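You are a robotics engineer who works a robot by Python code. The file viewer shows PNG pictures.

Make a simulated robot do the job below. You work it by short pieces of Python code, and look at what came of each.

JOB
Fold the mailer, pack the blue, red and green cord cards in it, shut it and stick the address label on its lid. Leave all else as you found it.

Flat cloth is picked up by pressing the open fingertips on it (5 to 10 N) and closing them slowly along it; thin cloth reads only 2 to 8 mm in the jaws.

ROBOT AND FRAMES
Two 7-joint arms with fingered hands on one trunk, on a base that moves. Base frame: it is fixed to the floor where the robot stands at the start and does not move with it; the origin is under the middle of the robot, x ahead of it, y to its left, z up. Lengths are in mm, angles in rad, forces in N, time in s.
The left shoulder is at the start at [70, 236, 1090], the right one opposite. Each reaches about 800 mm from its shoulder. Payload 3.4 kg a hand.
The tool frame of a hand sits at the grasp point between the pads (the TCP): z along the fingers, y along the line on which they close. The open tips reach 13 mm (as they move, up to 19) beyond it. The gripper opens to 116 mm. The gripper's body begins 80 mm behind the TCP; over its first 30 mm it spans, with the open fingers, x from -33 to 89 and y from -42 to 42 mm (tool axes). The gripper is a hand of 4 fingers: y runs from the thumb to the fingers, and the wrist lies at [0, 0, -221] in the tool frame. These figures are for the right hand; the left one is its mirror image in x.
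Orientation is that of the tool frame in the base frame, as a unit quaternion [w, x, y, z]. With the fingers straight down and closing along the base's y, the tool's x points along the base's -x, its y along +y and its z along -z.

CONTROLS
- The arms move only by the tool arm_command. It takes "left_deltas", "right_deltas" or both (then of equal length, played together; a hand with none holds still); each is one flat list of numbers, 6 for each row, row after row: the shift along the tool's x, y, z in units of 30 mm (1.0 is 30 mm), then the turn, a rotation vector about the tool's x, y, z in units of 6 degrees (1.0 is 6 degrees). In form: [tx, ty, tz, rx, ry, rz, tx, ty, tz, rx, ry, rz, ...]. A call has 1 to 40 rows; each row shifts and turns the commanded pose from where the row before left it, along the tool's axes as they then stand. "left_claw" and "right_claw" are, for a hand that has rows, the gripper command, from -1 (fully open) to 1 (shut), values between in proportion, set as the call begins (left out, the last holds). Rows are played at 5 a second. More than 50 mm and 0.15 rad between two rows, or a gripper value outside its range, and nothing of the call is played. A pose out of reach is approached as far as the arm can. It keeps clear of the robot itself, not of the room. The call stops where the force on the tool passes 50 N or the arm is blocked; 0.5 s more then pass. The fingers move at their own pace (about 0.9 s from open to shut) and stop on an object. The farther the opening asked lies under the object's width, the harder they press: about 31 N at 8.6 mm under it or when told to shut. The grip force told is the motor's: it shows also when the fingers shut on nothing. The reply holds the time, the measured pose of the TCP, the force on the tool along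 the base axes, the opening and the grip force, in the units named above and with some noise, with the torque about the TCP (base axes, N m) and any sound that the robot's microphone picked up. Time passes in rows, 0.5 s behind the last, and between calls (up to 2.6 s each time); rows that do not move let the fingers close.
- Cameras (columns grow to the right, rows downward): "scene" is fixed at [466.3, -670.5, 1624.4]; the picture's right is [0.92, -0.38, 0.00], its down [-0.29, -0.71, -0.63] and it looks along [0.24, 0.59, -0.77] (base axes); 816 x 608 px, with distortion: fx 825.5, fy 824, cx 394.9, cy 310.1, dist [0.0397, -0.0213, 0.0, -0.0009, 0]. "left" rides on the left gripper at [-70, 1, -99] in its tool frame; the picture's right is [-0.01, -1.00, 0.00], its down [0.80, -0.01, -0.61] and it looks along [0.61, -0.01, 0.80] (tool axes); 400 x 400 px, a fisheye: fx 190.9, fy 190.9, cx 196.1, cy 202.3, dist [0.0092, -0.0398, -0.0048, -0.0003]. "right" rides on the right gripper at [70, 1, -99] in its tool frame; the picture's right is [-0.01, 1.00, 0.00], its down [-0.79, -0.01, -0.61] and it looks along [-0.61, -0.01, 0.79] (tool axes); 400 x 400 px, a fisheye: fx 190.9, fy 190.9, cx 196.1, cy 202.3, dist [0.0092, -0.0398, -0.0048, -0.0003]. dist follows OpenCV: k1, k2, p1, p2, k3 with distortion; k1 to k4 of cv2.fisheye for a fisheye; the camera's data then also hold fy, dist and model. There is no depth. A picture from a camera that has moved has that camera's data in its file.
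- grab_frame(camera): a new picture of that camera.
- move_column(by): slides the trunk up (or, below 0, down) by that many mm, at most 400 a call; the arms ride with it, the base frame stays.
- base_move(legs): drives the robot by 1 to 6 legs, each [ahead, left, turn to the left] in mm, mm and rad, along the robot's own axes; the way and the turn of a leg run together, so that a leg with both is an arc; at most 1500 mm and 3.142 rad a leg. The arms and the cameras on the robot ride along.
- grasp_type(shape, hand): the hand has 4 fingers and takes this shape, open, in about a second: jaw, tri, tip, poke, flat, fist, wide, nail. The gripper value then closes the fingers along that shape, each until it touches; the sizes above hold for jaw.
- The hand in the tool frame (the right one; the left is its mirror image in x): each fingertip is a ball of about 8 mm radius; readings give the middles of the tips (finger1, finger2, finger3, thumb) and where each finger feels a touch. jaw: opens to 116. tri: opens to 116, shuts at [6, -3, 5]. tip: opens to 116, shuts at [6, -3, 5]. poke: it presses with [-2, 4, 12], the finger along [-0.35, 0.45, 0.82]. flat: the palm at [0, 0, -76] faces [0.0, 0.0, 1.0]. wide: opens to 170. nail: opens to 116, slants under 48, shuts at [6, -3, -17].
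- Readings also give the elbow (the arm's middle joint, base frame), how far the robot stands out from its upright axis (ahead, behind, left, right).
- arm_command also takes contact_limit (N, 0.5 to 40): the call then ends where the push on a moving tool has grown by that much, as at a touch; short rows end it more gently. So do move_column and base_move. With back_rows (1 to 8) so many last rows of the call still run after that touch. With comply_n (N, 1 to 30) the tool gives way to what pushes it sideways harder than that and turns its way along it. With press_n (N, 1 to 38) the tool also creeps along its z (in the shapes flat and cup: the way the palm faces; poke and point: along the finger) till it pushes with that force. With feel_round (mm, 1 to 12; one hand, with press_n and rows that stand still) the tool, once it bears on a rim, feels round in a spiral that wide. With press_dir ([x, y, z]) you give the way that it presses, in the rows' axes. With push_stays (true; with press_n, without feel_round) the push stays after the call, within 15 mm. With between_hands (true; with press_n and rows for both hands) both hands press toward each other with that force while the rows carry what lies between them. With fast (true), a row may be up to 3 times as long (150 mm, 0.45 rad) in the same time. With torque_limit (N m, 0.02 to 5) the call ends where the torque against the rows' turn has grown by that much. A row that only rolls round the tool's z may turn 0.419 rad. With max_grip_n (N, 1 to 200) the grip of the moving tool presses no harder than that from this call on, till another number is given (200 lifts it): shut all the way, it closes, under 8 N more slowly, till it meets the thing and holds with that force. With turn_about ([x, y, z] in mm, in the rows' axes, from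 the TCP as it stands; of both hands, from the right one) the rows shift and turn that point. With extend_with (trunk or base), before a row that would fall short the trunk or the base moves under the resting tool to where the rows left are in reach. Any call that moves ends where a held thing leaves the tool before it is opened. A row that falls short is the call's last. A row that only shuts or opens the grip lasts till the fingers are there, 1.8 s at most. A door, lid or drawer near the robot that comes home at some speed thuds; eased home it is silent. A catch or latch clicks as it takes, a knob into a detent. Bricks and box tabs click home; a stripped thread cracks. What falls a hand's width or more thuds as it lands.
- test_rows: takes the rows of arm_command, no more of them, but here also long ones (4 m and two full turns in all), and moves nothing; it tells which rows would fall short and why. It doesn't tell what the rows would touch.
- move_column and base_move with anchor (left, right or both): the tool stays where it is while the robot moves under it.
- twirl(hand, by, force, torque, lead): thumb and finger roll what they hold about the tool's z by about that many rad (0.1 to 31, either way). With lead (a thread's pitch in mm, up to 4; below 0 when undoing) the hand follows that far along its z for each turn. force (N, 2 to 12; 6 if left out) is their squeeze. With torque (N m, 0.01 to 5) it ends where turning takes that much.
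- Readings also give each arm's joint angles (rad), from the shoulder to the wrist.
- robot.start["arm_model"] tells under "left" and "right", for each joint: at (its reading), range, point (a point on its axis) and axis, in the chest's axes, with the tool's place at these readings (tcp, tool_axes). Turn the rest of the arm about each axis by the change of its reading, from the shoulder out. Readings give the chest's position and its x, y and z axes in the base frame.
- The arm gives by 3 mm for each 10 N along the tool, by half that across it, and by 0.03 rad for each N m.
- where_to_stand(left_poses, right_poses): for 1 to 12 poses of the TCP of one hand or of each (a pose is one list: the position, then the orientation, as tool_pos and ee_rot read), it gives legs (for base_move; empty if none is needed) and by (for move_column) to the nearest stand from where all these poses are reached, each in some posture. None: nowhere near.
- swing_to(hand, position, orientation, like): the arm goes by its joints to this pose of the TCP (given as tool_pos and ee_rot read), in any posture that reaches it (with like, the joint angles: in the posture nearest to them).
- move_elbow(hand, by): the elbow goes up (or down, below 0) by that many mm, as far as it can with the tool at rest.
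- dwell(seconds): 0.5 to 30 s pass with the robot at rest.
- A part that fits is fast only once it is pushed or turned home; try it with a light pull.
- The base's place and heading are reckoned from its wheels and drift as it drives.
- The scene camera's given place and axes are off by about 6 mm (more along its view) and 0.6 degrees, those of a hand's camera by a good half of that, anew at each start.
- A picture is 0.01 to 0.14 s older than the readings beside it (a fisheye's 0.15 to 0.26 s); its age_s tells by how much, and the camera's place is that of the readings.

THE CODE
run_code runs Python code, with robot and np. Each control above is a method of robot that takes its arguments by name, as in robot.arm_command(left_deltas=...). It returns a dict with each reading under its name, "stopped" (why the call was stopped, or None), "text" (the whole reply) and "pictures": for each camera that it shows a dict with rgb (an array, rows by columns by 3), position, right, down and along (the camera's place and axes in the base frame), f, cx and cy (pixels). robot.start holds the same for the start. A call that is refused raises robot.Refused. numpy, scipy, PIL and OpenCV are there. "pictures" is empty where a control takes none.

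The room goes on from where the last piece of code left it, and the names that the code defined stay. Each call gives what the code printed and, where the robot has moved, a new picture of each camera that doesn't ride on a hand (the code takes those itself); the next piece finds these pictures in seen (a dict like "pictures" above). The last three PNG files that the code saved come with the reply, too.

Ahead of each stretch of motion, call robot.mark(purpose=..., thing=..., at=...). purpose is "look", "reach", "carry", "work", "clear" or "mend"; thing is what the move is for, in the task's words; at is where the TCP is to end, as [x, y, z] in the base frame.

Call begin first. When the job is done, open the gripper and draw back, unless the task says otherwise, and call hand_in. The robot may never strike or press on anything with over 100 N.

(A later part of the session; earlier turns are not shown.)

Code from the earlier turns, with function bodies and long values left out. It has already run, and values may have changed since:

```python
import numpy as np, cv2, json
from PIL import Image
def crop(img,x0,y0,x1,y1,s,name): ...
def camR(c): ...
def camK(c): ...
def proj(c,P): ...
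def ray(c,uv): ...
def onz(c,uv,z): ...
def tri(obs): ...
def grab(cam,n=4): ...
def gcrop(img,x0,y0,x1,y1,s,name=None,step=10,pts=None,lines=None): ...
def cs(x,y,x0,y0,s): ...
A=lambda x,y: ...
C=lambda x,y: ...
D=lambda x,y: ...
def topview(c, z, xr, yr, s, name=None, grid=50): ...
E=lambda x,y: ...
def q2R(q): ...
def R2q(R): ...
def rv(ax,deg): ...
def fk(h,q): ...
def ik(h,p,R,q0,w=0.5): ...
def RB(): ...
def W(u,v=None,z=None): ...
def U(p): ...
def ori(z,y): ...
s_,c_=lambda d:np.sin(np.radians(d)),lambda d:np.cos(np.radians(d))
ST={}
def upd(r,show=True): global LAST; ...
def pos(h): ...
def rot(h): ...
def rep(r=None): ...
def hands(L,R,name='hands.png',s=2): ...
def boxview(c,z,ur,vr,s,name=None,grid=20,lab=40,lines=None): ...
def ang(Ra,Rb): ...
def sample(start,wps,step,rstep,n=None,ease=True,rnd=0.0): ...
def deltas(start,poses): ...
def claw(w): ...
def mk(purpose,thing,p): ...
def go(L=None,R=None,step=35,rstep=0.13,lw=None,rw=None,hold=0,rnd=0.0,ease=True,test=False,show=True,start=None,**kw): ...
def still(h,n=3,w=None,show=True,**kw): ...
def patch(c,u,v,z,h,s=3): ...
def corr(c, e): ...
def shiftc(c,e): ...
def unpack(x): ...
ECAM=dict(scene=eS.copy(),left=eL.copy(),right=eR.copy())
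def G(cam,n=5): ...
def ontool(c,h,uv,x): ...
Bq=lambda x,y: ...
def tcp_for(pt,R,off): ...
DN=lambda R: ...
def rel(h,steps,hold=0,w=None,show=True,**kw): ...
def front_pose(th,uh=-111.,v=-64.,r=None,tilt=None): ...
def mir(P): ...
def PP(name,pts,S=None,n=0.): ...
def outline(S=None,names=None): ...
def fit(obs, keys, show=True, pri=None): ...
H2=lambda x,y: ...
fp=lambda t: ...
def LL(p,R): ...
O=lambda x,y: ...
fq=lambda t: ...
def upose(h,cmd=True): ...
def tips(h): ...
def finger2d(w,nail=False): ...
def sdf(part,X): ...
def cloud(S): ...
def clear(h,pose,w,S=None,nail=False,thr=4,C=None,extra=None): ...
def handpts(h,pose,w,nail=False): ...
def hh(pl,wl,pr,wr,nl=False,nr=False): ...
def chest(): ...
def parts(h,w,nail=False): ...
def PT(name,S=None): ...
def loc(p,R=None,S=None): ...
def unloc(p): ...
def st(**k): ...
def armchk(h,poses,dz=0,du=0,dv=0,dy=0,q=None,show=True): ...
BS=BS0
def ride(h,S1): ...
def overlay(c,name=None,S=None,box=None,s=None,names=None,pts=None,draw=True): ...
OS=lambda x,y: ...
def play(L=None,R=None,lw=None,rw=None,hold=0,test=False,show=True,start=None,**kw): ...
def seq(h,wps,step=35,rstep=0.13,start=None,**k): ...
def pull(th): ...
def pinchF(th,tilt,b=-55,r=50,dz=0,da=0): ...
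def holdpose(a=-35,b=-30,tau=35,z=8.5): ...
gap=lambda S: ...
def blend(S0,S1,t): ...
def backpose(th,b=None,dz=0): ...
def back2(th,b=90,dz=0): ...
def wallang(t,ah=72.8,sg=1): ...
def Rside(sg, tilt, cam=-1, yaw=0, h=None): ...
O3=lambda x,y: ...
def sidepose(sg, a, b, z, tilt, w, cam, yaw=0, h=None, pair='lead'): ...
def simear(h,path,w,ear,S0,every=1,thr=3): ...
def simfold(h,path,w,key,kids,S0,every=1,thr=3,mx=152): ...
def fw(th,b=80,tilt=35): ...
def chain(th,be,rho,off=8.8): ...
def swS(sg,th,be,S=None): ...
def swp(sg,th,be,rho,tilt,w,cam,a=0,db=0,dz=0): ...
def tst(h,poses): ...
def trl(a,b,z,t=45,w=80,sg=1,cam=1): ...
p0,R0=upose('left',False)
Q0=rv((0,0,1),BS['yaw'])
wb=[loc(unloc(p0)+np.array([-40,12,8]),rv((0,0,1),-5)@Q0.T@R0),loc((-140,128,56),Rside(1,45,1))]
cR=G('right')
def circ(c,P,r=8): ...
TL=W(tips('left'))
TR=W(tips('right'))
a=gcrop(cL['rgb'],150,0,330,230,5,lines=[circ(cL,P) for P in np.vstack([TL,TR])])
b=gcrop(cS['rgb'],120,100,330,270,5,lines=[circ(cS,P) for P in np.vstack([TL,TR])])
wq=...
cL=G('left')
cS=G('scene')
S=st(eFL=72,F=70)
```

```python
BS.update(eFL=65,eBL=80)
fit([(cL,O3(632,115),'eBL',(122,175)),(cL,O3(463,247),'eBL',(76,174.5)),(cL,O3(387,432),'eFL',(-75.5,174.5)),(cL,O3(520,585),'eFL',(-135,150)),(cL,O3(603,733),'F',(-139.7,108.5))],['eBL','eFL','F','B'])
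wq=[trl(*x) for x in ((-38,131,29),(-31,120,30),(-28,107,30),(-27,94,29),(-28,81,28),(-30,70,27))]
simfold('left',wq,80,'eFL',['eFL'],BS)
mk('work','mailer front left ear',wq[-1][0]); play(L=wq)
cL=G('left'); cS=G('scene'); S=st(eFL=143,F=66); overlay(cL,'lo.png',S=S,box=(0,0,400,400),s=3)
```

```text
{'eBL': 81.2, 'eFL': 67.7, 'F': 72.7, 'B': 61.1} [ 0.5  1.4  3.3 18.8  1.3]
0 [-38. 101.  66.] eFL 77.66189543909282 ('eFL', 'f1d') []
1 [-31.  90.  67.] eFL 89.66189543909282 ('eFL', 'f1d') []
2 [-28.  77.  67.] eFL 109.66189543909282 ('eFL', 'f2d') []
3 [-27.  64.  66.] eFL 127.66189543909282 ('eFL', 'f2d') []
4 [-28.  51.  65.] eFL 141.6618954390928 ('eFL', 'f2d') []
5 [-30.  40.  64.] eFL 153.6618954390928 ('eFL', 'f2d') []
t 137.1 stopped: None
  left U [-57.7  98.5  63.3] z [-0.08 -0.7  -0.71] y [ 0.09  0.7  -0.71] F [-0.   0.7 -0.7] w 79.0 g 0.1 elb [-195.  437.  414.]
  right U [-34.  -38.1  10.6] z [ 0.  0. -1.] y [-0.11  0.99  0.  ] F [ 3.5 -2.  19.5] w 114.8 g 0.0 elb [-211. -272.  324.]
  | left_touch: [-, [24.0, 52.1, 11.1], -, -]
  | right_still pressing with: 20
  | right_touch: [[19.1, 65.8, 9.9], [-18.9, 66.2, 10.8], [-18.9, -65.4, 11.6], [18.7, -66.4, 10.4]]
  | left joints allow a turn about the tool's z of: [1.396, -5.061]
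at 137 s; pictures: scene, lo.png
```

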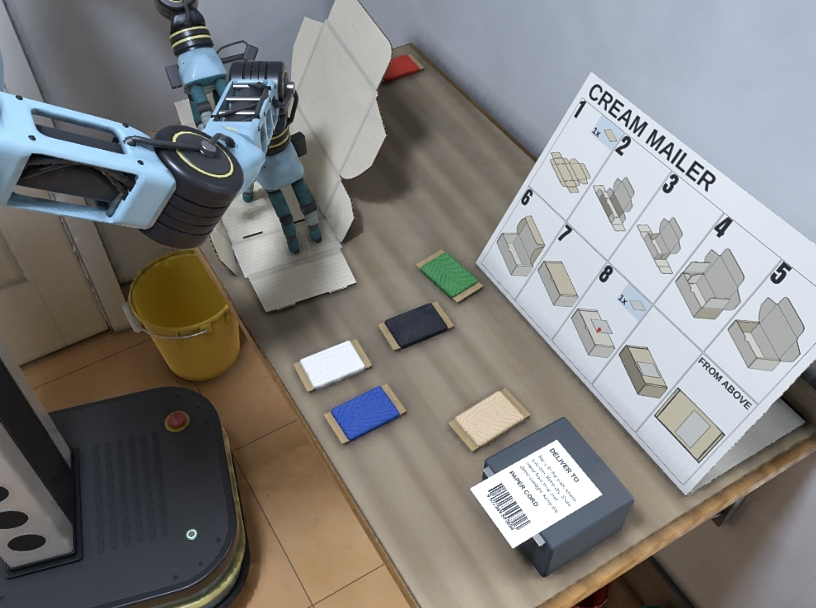

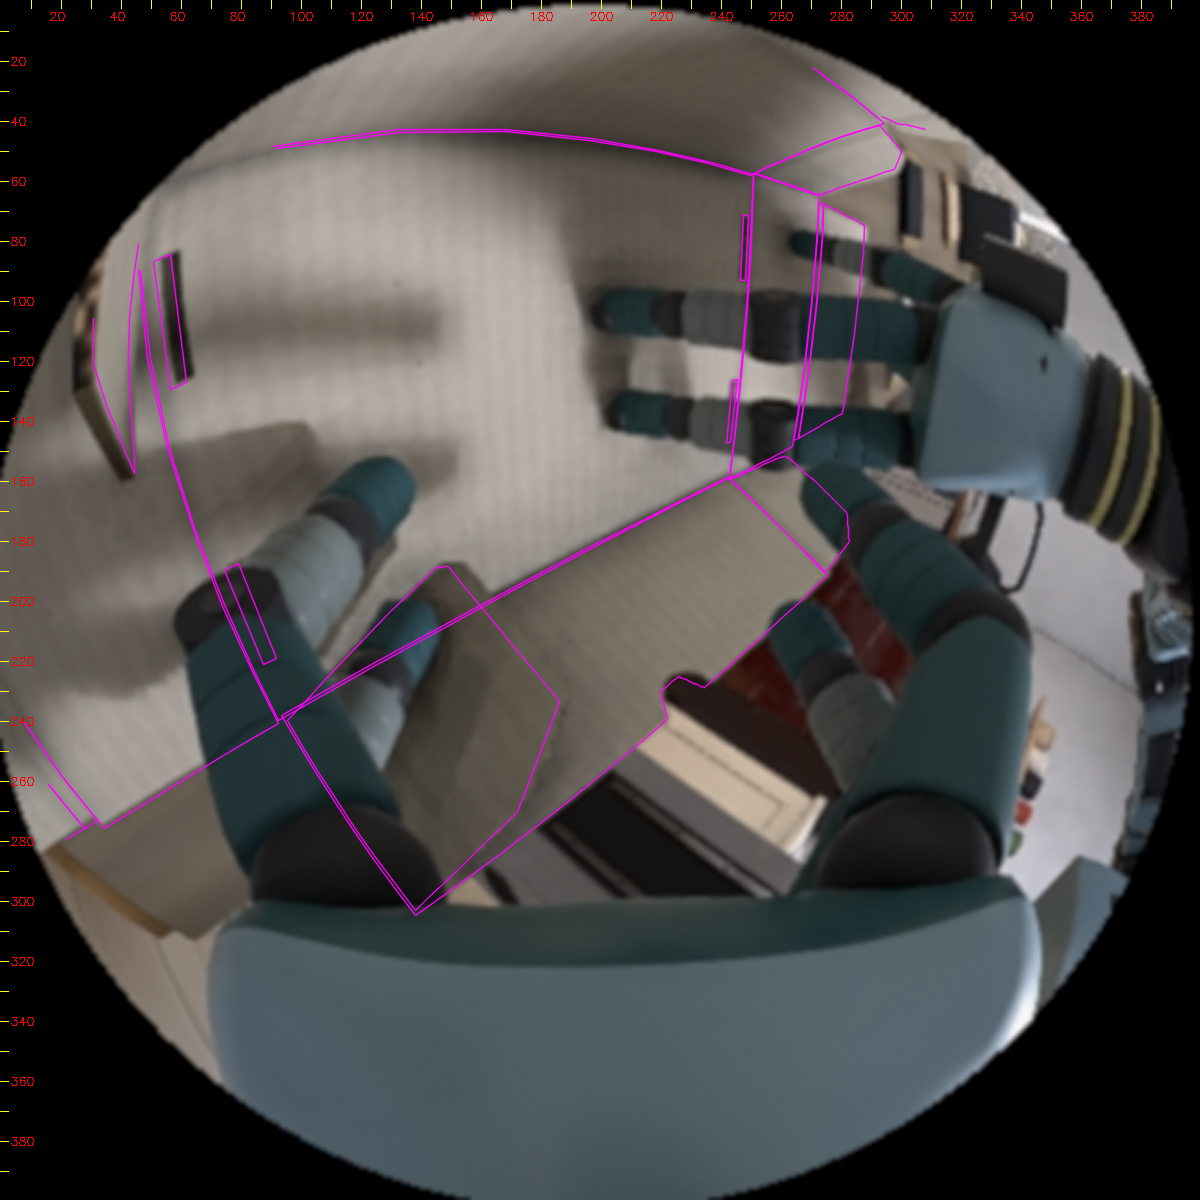

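```python
BS.update(F=67,eFL=80,eBL=81,B=61.5)
T0=36
wr=[trl(-27,105,33),trl(-15,175,45,42,100),trl(-3,345,5,38,116),sidepose(1,0,268,25,T0,116,1),sidepose(1,0,267,-20,T0,116,1)]
pr_=seq('left',wr,step=34,rstep=0.1,rnd=0.5)
for i,P in enumerate(pr_): print(i,unloc(P[0]).round(),clear('left',P,116,BS,thr=6)[:3])
ws=[sidepose(1,0,254,-20,T0,116,1),sidepose(1,0,248,-13,T0,116,1),sidepose(1,0,245,4,T0+1,116,1),sidepose(1,0,240,26,39,116,1),sidepose(1,0,231,48,41,116,1),swp(1,36,4,55,43,116,1),swp(1,48,5,55,43,116,1),swp(1,60,5,55,42,116,1)]
simfold('left',ws,116,'oL',['oL','sL','iL'],BS)
for P in ws:
    print(unloc(P[0]+P[1]@np.array([0,-66,5])).round(1),end=' ')
w2=[swp(1,90,6,55,38,70,1),swp(1,90,45,55,30,58,1),swp(1,90,90,55,20,58,1),swp(1,90,135,48,8,42,1),swp(1,90,180,36,0,8,1)]
print(tst('left',pr_+ws+w2)); q=armchk('left',wr+ws[:2])
```

```text
0 [-27.  59.  67.] [(-9.5, 'eFL', 'f2m'), (-6.4, 'eFL', 'f2d'), (-3.1, 'eFL', 'f2p')]
1 [-24.  92.  75.] []
2 [-17. 124.  84.] []
3 [-13. 156.  83.] []
4 [-11. 189.  75.] []
5 [ -8. 222.  67.] []
6 [ -6. 255.  59.] []
7 [ -4. 287.  50.] []
8 [ -2. 307.  26.] []
9 [ -0. 321.  -5.] []
10 [ -0. 324. -38.] [(5.3, 'iL', 'f3d'), (5.3, 'iL', 'thd')]
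11 [ -0. 323. -55.] []
0 [ -0. 310. -55.] oL 0.0 None []
1 [  0. 304. -48.] oL 4.0 ('iL', 'f3m') []
2 [ -0. 301. -32.] oL 10.0 ('iL', 'f3m') []
3 [  0. 294. -12.] oL 20.0 ('iL', 'f3m') []
4 [  0. 284.   8.] oL 28.0 ('iL', 'f3m') []
5 [ -0. 271.  32.] oL 28.0 None []
6 [ -0. 252.  53.] oL 28.0 None []
7 [ -0. 231.  71.] oL 28.0 None []
[ -0. 254. -20.] [  0. 248. -13.] [ -0. 245.   4.] [  0. 240.  26.] [  0. 231.  48.] [ -0.  218.8  72.9] [ -0.  200.6  94.5] [ -0.  179.  111.2] every row is in reach
  e 0.0 [ 0.51  1.39 -1.31  1.87 -0.93  0.61 -1.67] elb [-201.  446.  426.] wr [-35. 286. 227.]
  e 0.0 [ 0.53  1.5  -1.28  1.81 -0.85  0.73 -1.77] elb [-212.  456.  454.] wr [-17. 336. 252.]
  e 0.0 [ 0.47  1.42 -1.26  1.24 -0.65  1.05 -2.2 ] elb [-206.  450.  435.] wr [ 12. 483. 224.]
  e 0.0 [ 0.47  1.19 -1.27  0.85 -0.66  1.13 -2.34] elb [-186.  421.  381.] wr [ 18. 504. 169.]
  e 0.0 [ 0.5   0.91 -1.27  0.41 -0.67  1.25 -2.49] elb [-165.  370.  329.] wr [ 18. 503. 124.]
  e 0.0 [ 0.47  0.99 -1.27  0.58 -0.66  1.16 -2.42] elb [-173.  386.  340.] wr [ 16. 490. 124.]
  e 0.0 [ 0.46  1.05 -1.28  0.71 -0.66  1.11 -2.38] elb [-178.  398.  351.] wr [ 15. 484. 131.]
at 137 s; pictures: scene
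```

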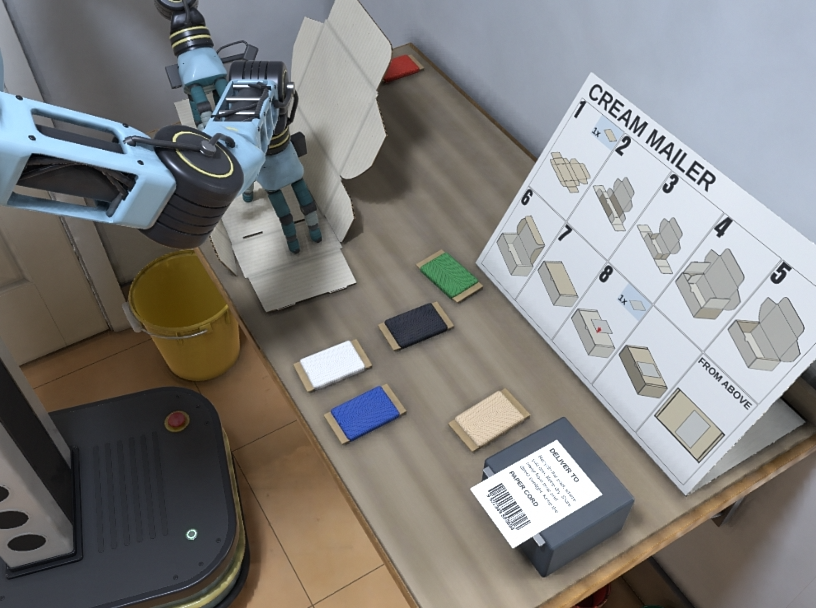

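```python
mk('reach','mailer left side wall',pr_[-1][0]); play(L=pr_,lw=116)
cL=G('left'); cS=G('scene'); cR=G('right'); overlay(cL,'lo.png',box=(0,0,400,400),s=3); overlay(cR,'ro.png',box=(300,120,400,330),s=6); overlay(cS,'so.png')
print(unloc(tips('left')).round(1))
```

```text
t 140.2 stopped: None
  left U [  0.7 375.4 -56.7] z [-0.07 -0.59 -0.81] y [ 0.09  0.8  -0.59] F [-1.1  0.  -1. ] w 116.0 g 0.0 elb [-165.  366.  324.]
  right U [-34.2 -37.8  10.6] z [ 0.  0. -1.] y [-0.11  0.99  0.  ] F [ 2.5 -0.8 20.4] w 115.7 g 0.1 elb [-210. -272.  325.]
  | right_still pressing with: 20
  | right_touch: [[19.4, 66.4, 9.0], [-19.0, 65.6, 10.8], [-19.0, -65.5, 10.6], [18.7, -66.5, 10.7]]
  | left joints allow a turn about the tool's z of: [0.524, -5.585]
[[  17.6  374.8  -99.7]
 [ -20.6  374.8 -100. ]
 [ -20.8  268.7  -22.1]
 [  17.5  267.8  -21. ]]
at 140 s; pictures: scene, lo.png, ro.png, so.png
```

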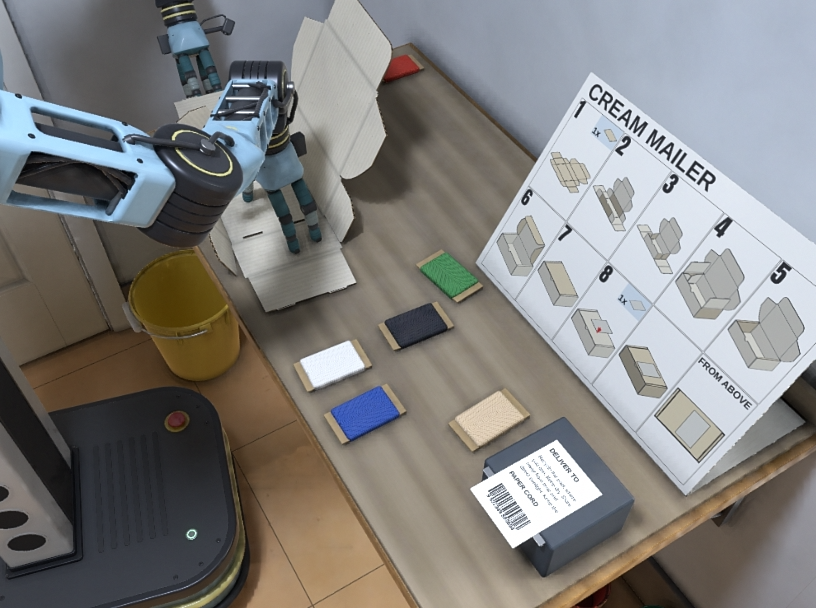

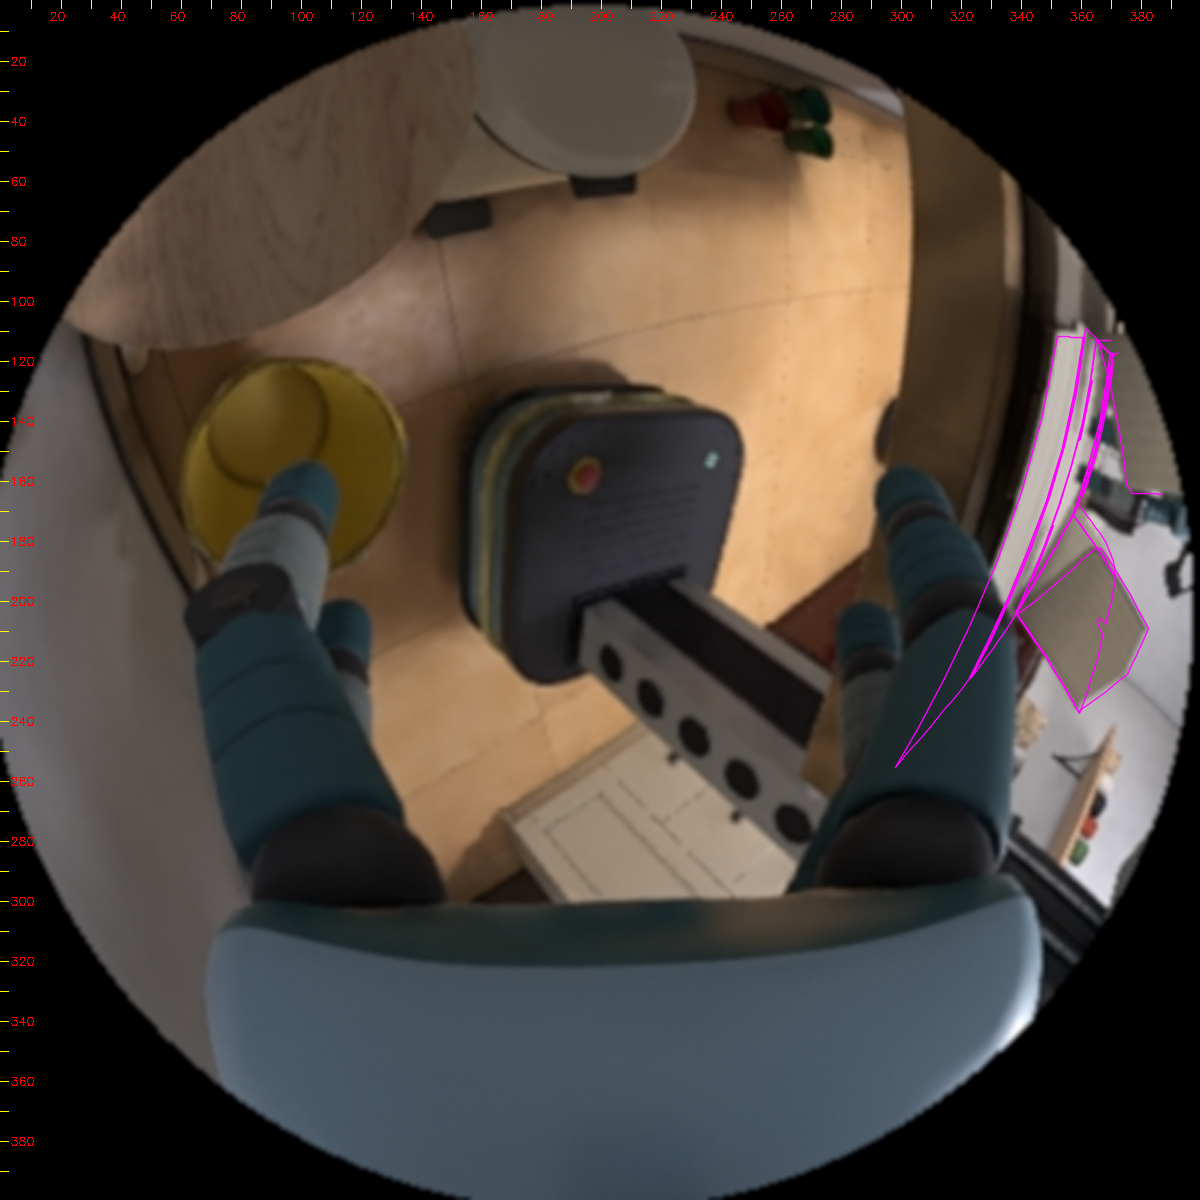

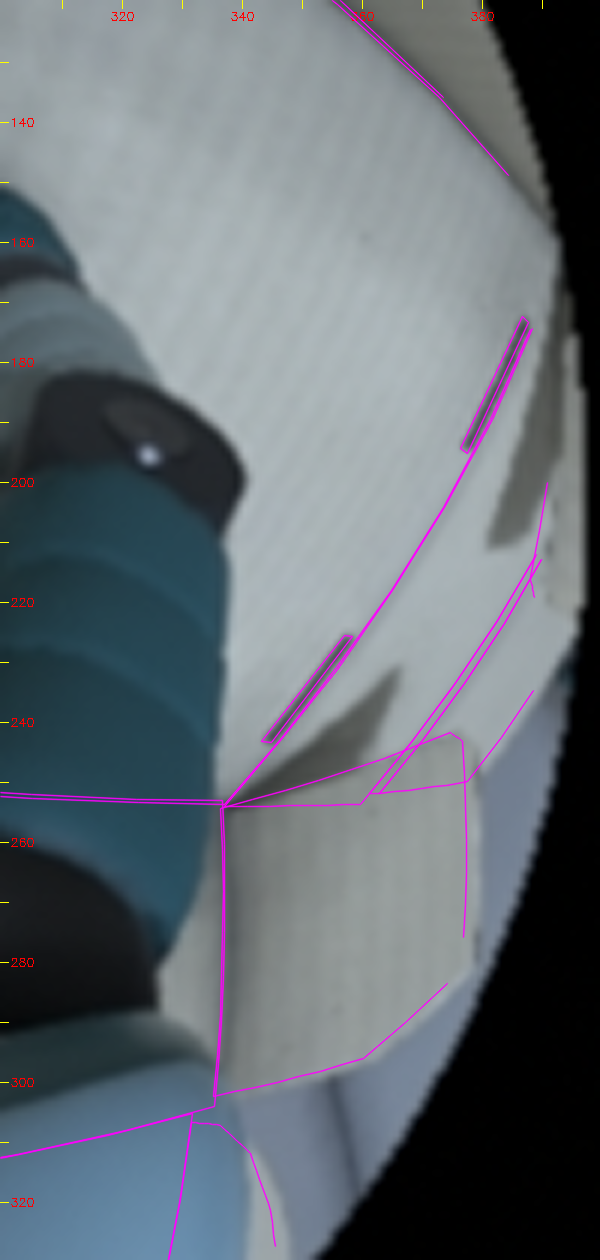

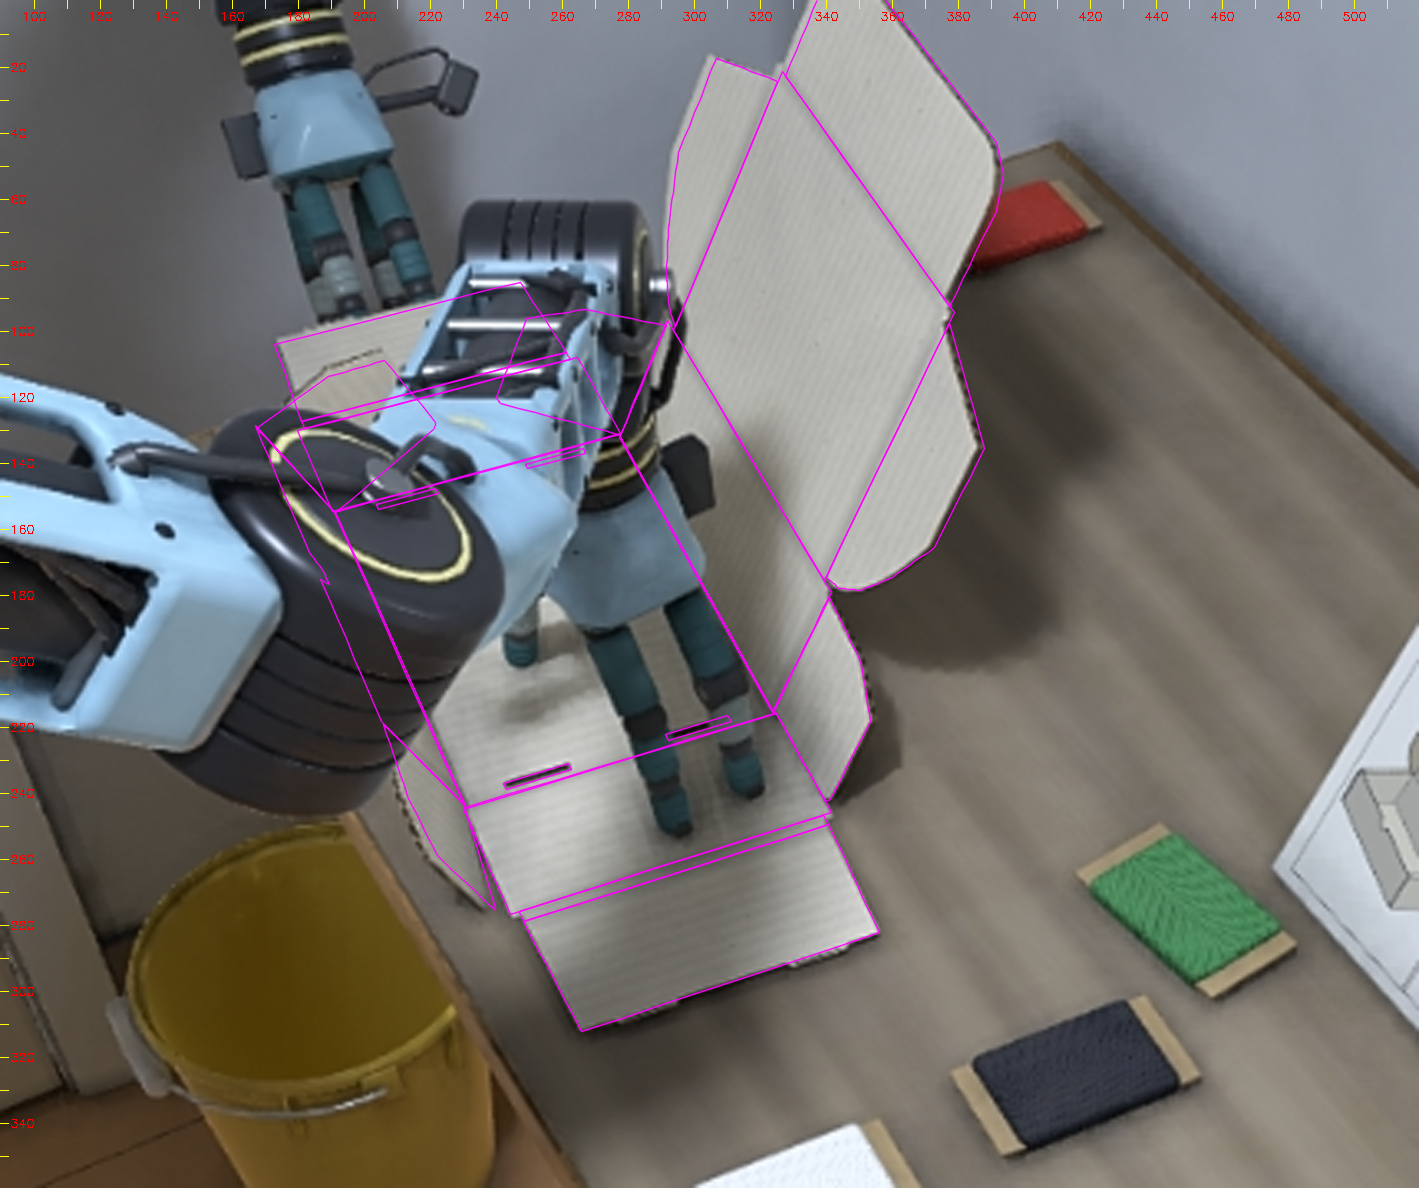

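```python
BS.update(F=65,eFL=76,eBL=78,B=62)
def liftp(sg,th,tilt,cam,d=16,a=0):
    g=tilt+10; E=np.array([110.5+143*c_(th)+.8*s_(th),143*s_(th)-.8*c_(th)])
    t=E-d*np.array([s_(g),c_(g)])-8*np.array([-c_(g),s_(g)])
    return sidepose(sg,a,sg*t[0],t[1],tilt,116,cam)
ws=[sidepose(1,0,256,-20,36,116,1),liftp(1,0,36,1),liftp(1,6,37,1),liftp(1,15,39,1),liftp(1,26,41,1),liftp(1,37,42,1),swp(1,45,5,52,42,116,1),swp(1,54,5,52,42,116,1)]
for P in ws: print(unloc(P[0]+P[1]@np.array([0,-66,5])).round(1),end=' ')
mk('work','mailer left side wall',ws[-1][0]); play(L=ws)
cL=G('left'); cS=G('scene'); S=swS(1,54,5); overlay(cL,'lo.png',S=S,box=(0,0,400,400),s=3); overlay(cS,'so.png',S=S)
```

```text
[  0. 256. -20.] [ -0.  247.5 -17.7] [ -0.  246.6  -2.6] [  0.  242.   19.7] [  0.  232.   45.7] [  0.  217.5  69.3] [  0.  203.5  87.4] [ -0.  188.7 100.9] t 142.5 stopped: None
  left U [ -8.2 289.4  61.7] z [-0.08 -0.66 -0.75] y [ 0.09  0.74 -0.66] F [ 0.5 -0.2 -0.4] w 115.7 g 0.0 elb [-208.  450.  440.]
  right U [-34.3 -37.9  10.9] z [ 0. -0. -1.] y [-0.11  0.99 -0.  ] F [ 0.7 -2.4 21.3] w 115.8 g 0.1 elb [-212. -272.  324.]
  | left_touch: [-, -, -, [-20.3, -74.3, 9.7]]
  | right_still pressing with: 20
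  | right_touch: [[19.1, 65.4, 11.2], [-19.6, 66.1, 10.4], [-19.0, -65.7, 10.4], [18.9, -66.6, 10.9]]
  | left joints allow a turn about the tool's z of: [0.873, -5.061]
at 143 s; pictures: scene, lo.png, so.png
```

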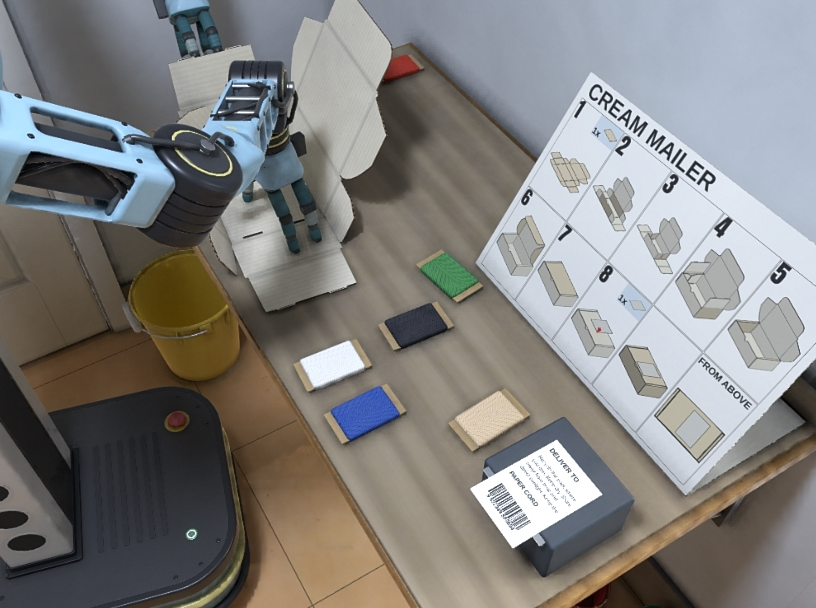

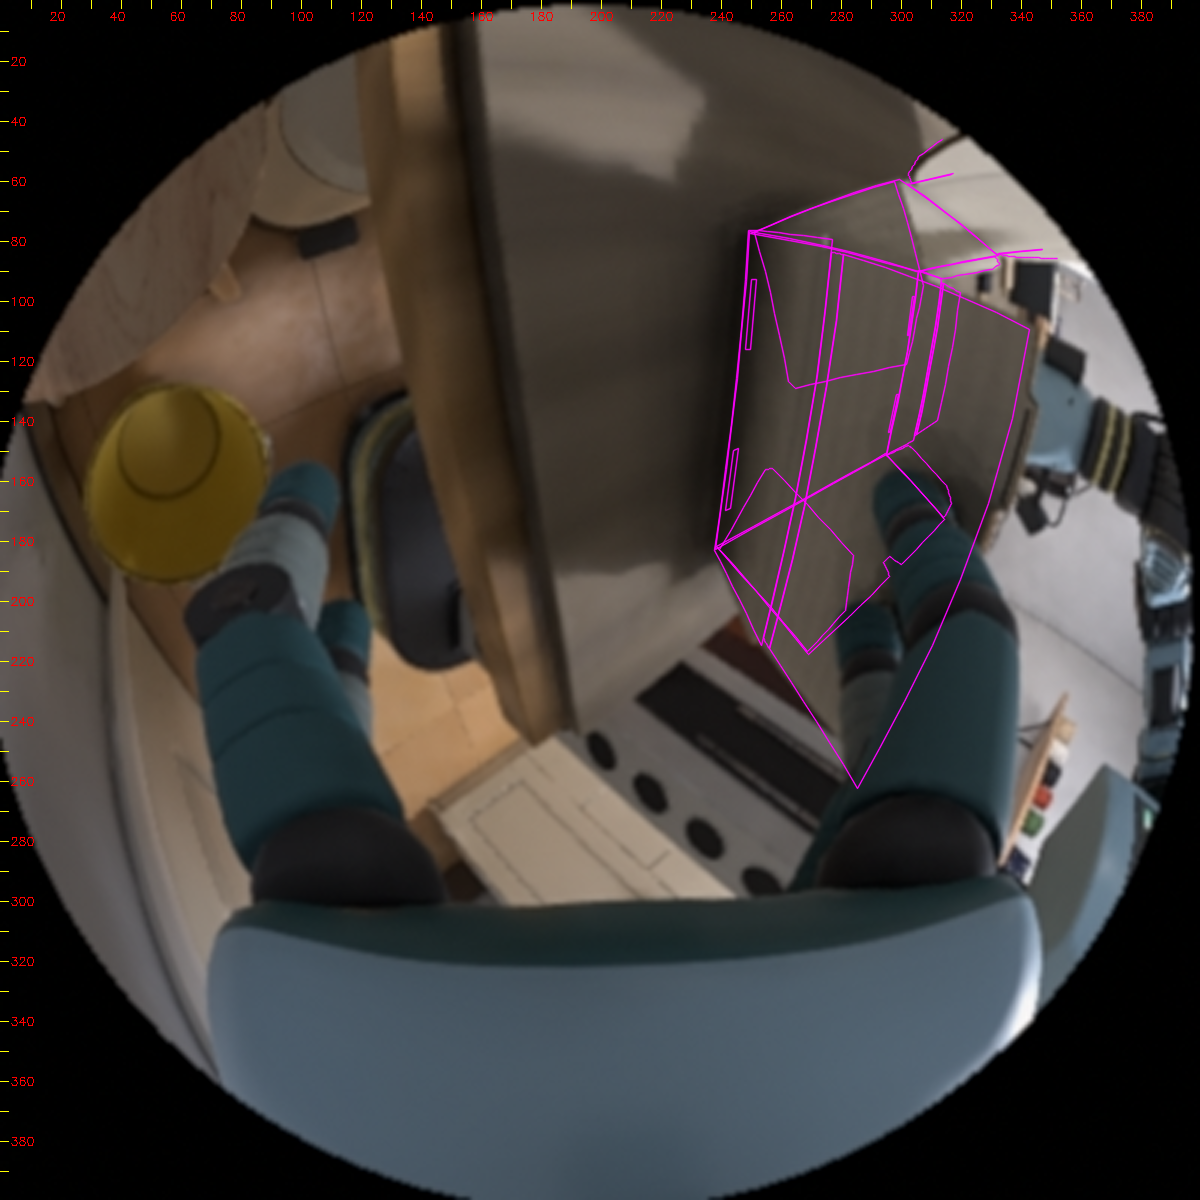

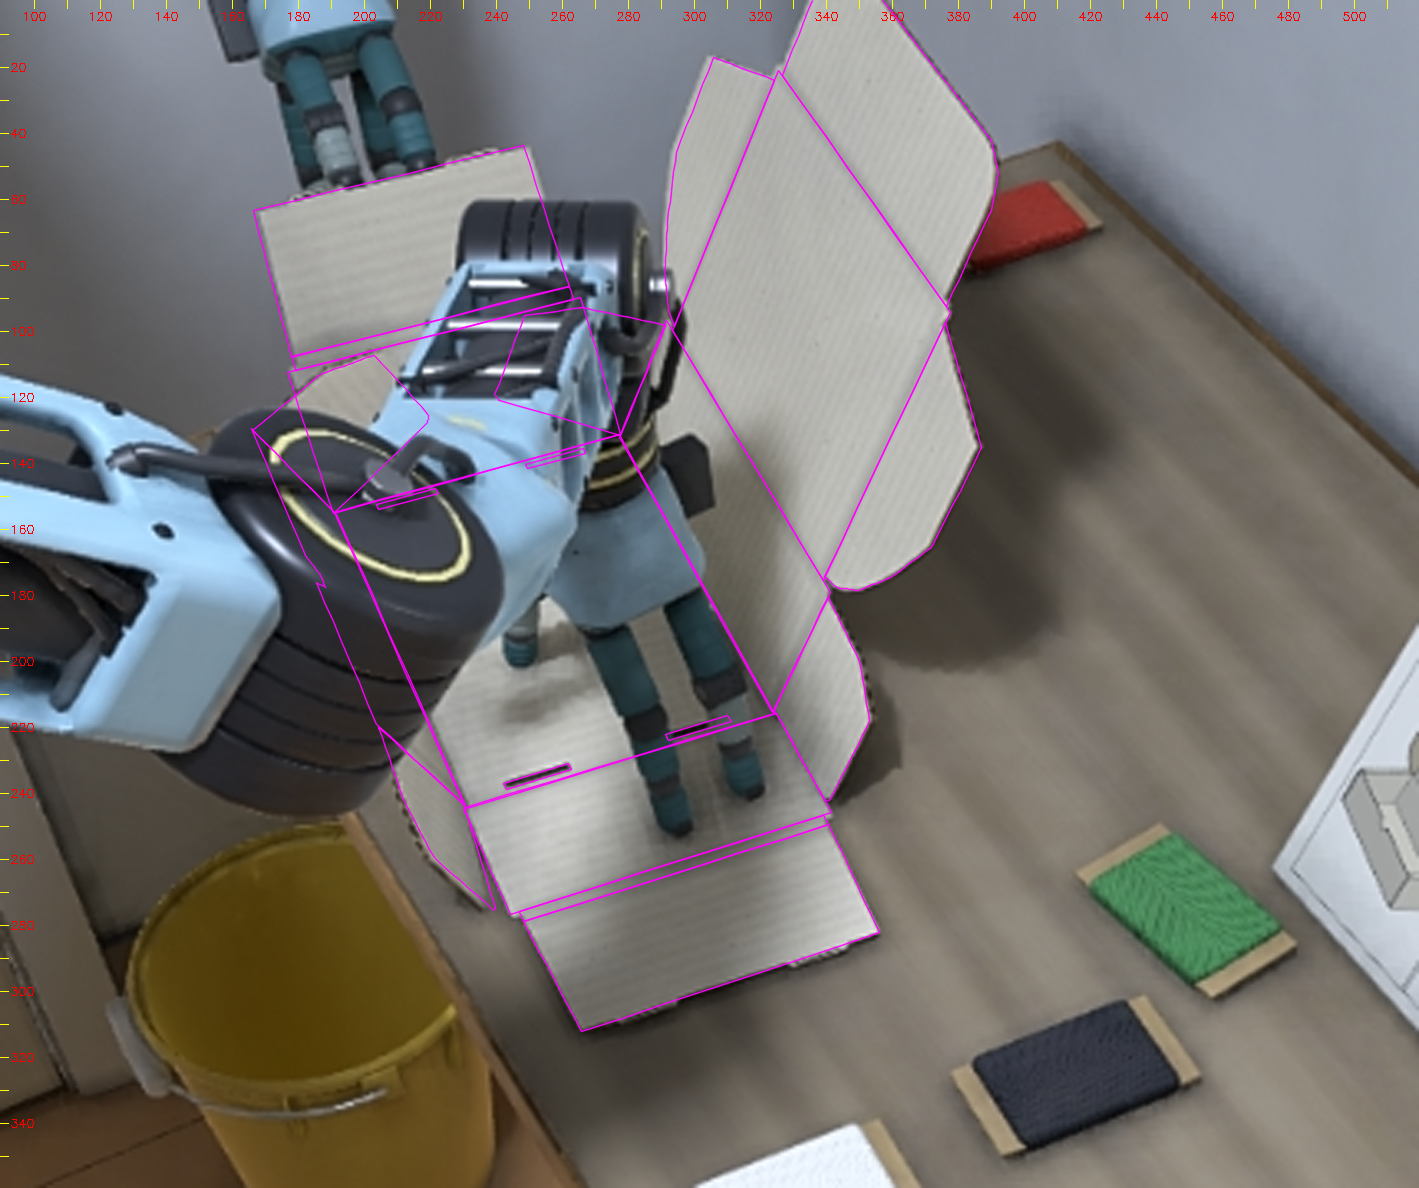

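```python
w2=[swp(1,62,5,53,41,90,1),swp(1,70,5,54,40,65,1),swp(1,79,6,55,38,60,1),swp(1,86,9,56,36,60,1),swp(1,88,22,56,34,60,1),swp(1,88,36,56,31,60,1)]
for P,(t,b),w in zip(w2,((62,5),(70,5),(79,6),(86,9),(88,22),(88,36)),(90,65,60,60,60,60)): print(unloc(P[0]).round(),clear('left',P,w,swS(1,t,b),thr=5)[:4])
print(tst('left',w2))
mk('work','mailer left side wall',w2[-1][0]); play(L=w2,lw=60)
cL=G('left'); cS=G('scene'); cR=G('right'); S=swS(1,88,36,st(eFL=90,eBL=90)); overlay(cL,'lo.png',S=S,box=(0,0,400,400),s=3,names=['oL','sL','iL','eFL','eBL']); overlay(cS,'so.png',S=S,names=['oL','sL','iL','eFL','eBL','F','lid']); overlay(cR,'ro.png',S=S,box=(280,120,400,360),s=5,names=['oL','sL','iL','eFL','eBL'])
```

```text
[ -0. 218.  81.] [(-0.0, 'iL', 'thd'), (0.1, 'iL', 'f3d'), (3.1, 'iL', 'f3m'), (3.1, 'iL', 'thm')]
[  0. 193.  98.] [(0.1, 'iL', 'thd'), (0.2, 'iL', 'f3d'), (2.2, 'iL', 'f3m'), (2.2, 'iL', 'thm')]
[  0. 171. 108.] [(-0.0, 'iL', 'thd'), (0.1, 'iL', 'f3d'), (4.4, 'iL', 'f3m'), (4.4, 'iL', 'thm')]
[ -0. 153. 113.] [(-0.1, 'iL', 'thd'), (0.0, 'iL', 'f3d')]
[ -0. 135. 113.] [(-0.1, 'iL', 'thd'), (0.0, 'iL', 'f3d')]
[ -0. 122. 111.] [(-0.1, 'iL', 'thd'), (0.0, 'iL', 'f3d')]
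every row is in reach
t 144.5 stopped: stopped in row 6 (left hand): the held thing left the tool; the commanded pose is now the measured one
  left U [-19.  187.5 114. ] z [-0.07 -0.56 -0.83] y [ 0.1   0.82 -0.56] F [-0.3  0.9  0.4] w 67.1 g 0.1 elb [-215.  453.  468.]
  right U [-34.5 -37.6  10.5] z [ 0.01 -0.   -1.  ] y [-0.11  0.99 -0.  ] F [ 2.2 -1.4 19.7] w 115.5 g 0.1 elb [-210. -272.  325.]
  | left_touch: [-, -, -, [-17.2, -52.0, 13.1]]
  | right_still pressing with: 20
  | right_touch: [[19.4, 66.7, 9.8], [-19.4, 65.9, 9.8], [-18.5, -66.9, 10.3], [18.9, -65.9, 11.1]]
  | left joints allow a turn about the tool's z of: [1.571, -4.363]
  | stopped in row 6 (left hand): the held thing left the tool; the commanded pose is now the measured one
at 145 s; pictures: scene, lo.png, so.png, ro.png
```

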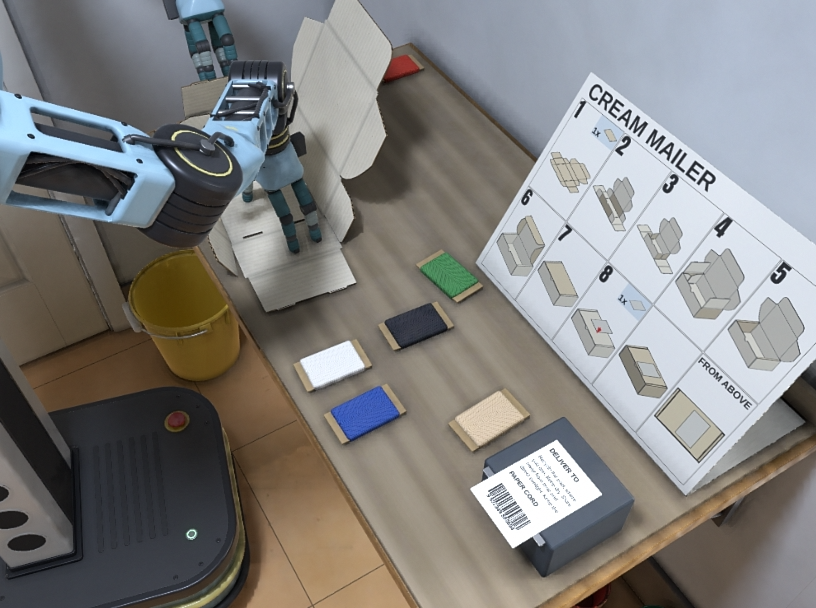

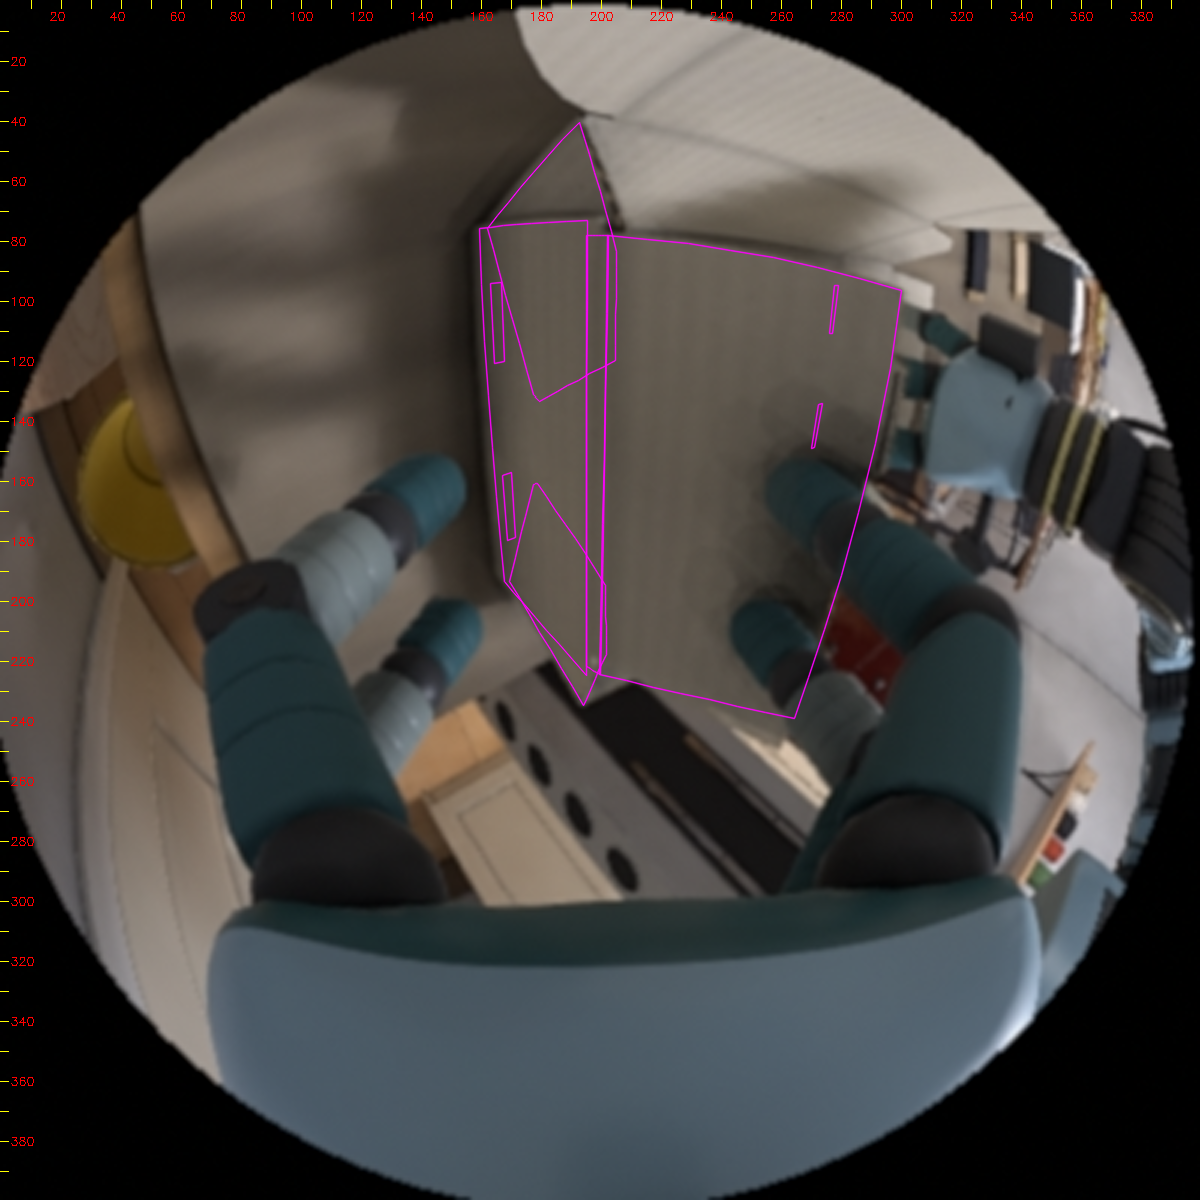

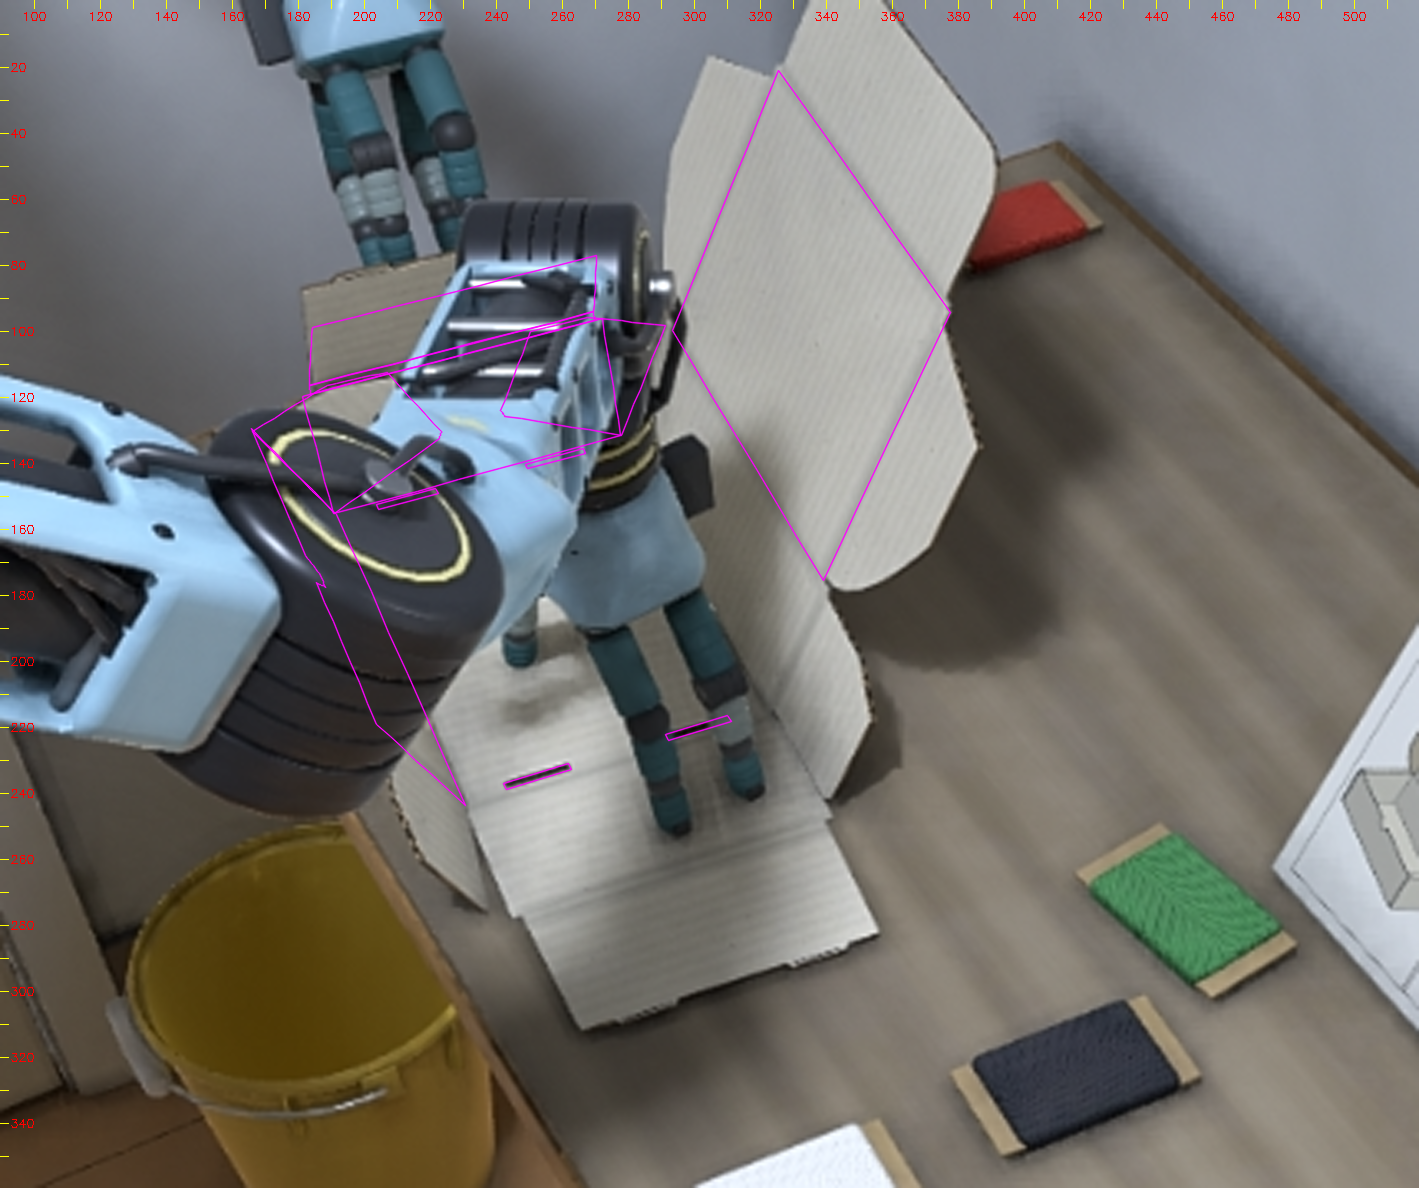

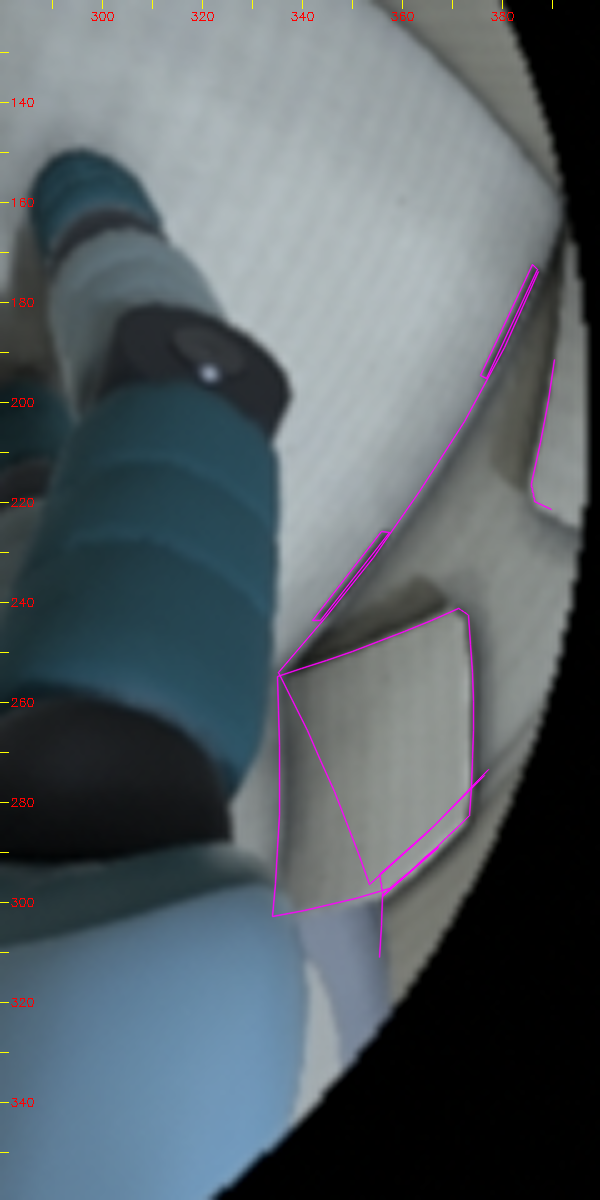

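```python
print(ST['left_fingertips']); print(unloc(tips('left')).round(1))
BS.update(oL=88,sL=12,iL=12,eFL=89,eBL=89)
fit([(cS,OS(302,289),'iL',(-66,253.5)),(cL,O3(902,291),'iL',(66,253.5)),(cL,O3(796,733),'iL',(-66,253.5)),(cL,O3(590,215),'oL',(73.5,179)),(cL,O3(590,677),'oL',(-73.5,179)),(cL,O3(612,232),'iL',(69.5,185.5))],['oL','sL','iL'])
gcrop(cL['rgb'],150,20,260,110,10,'a.png')
```

```text
[[-19.4, 36.9, 4.5], [19.5, 36.3, 5.1], [19.4, -37.2, 5.1], [-19.4, -45.4, 6.3]]
[[ 19.9 163.4  89.4]
 [-19.  162.6  89.3]
 [-18.9 101.9 130.8]
 [ 19.9  94.4 134.4]]
{'oL': 88.9, 'sL': 19.5, 'iL': 3.1} [4.4 0.9 5.7 1.3 1.4 0.9]
at 145 s; pictures: a.png
```

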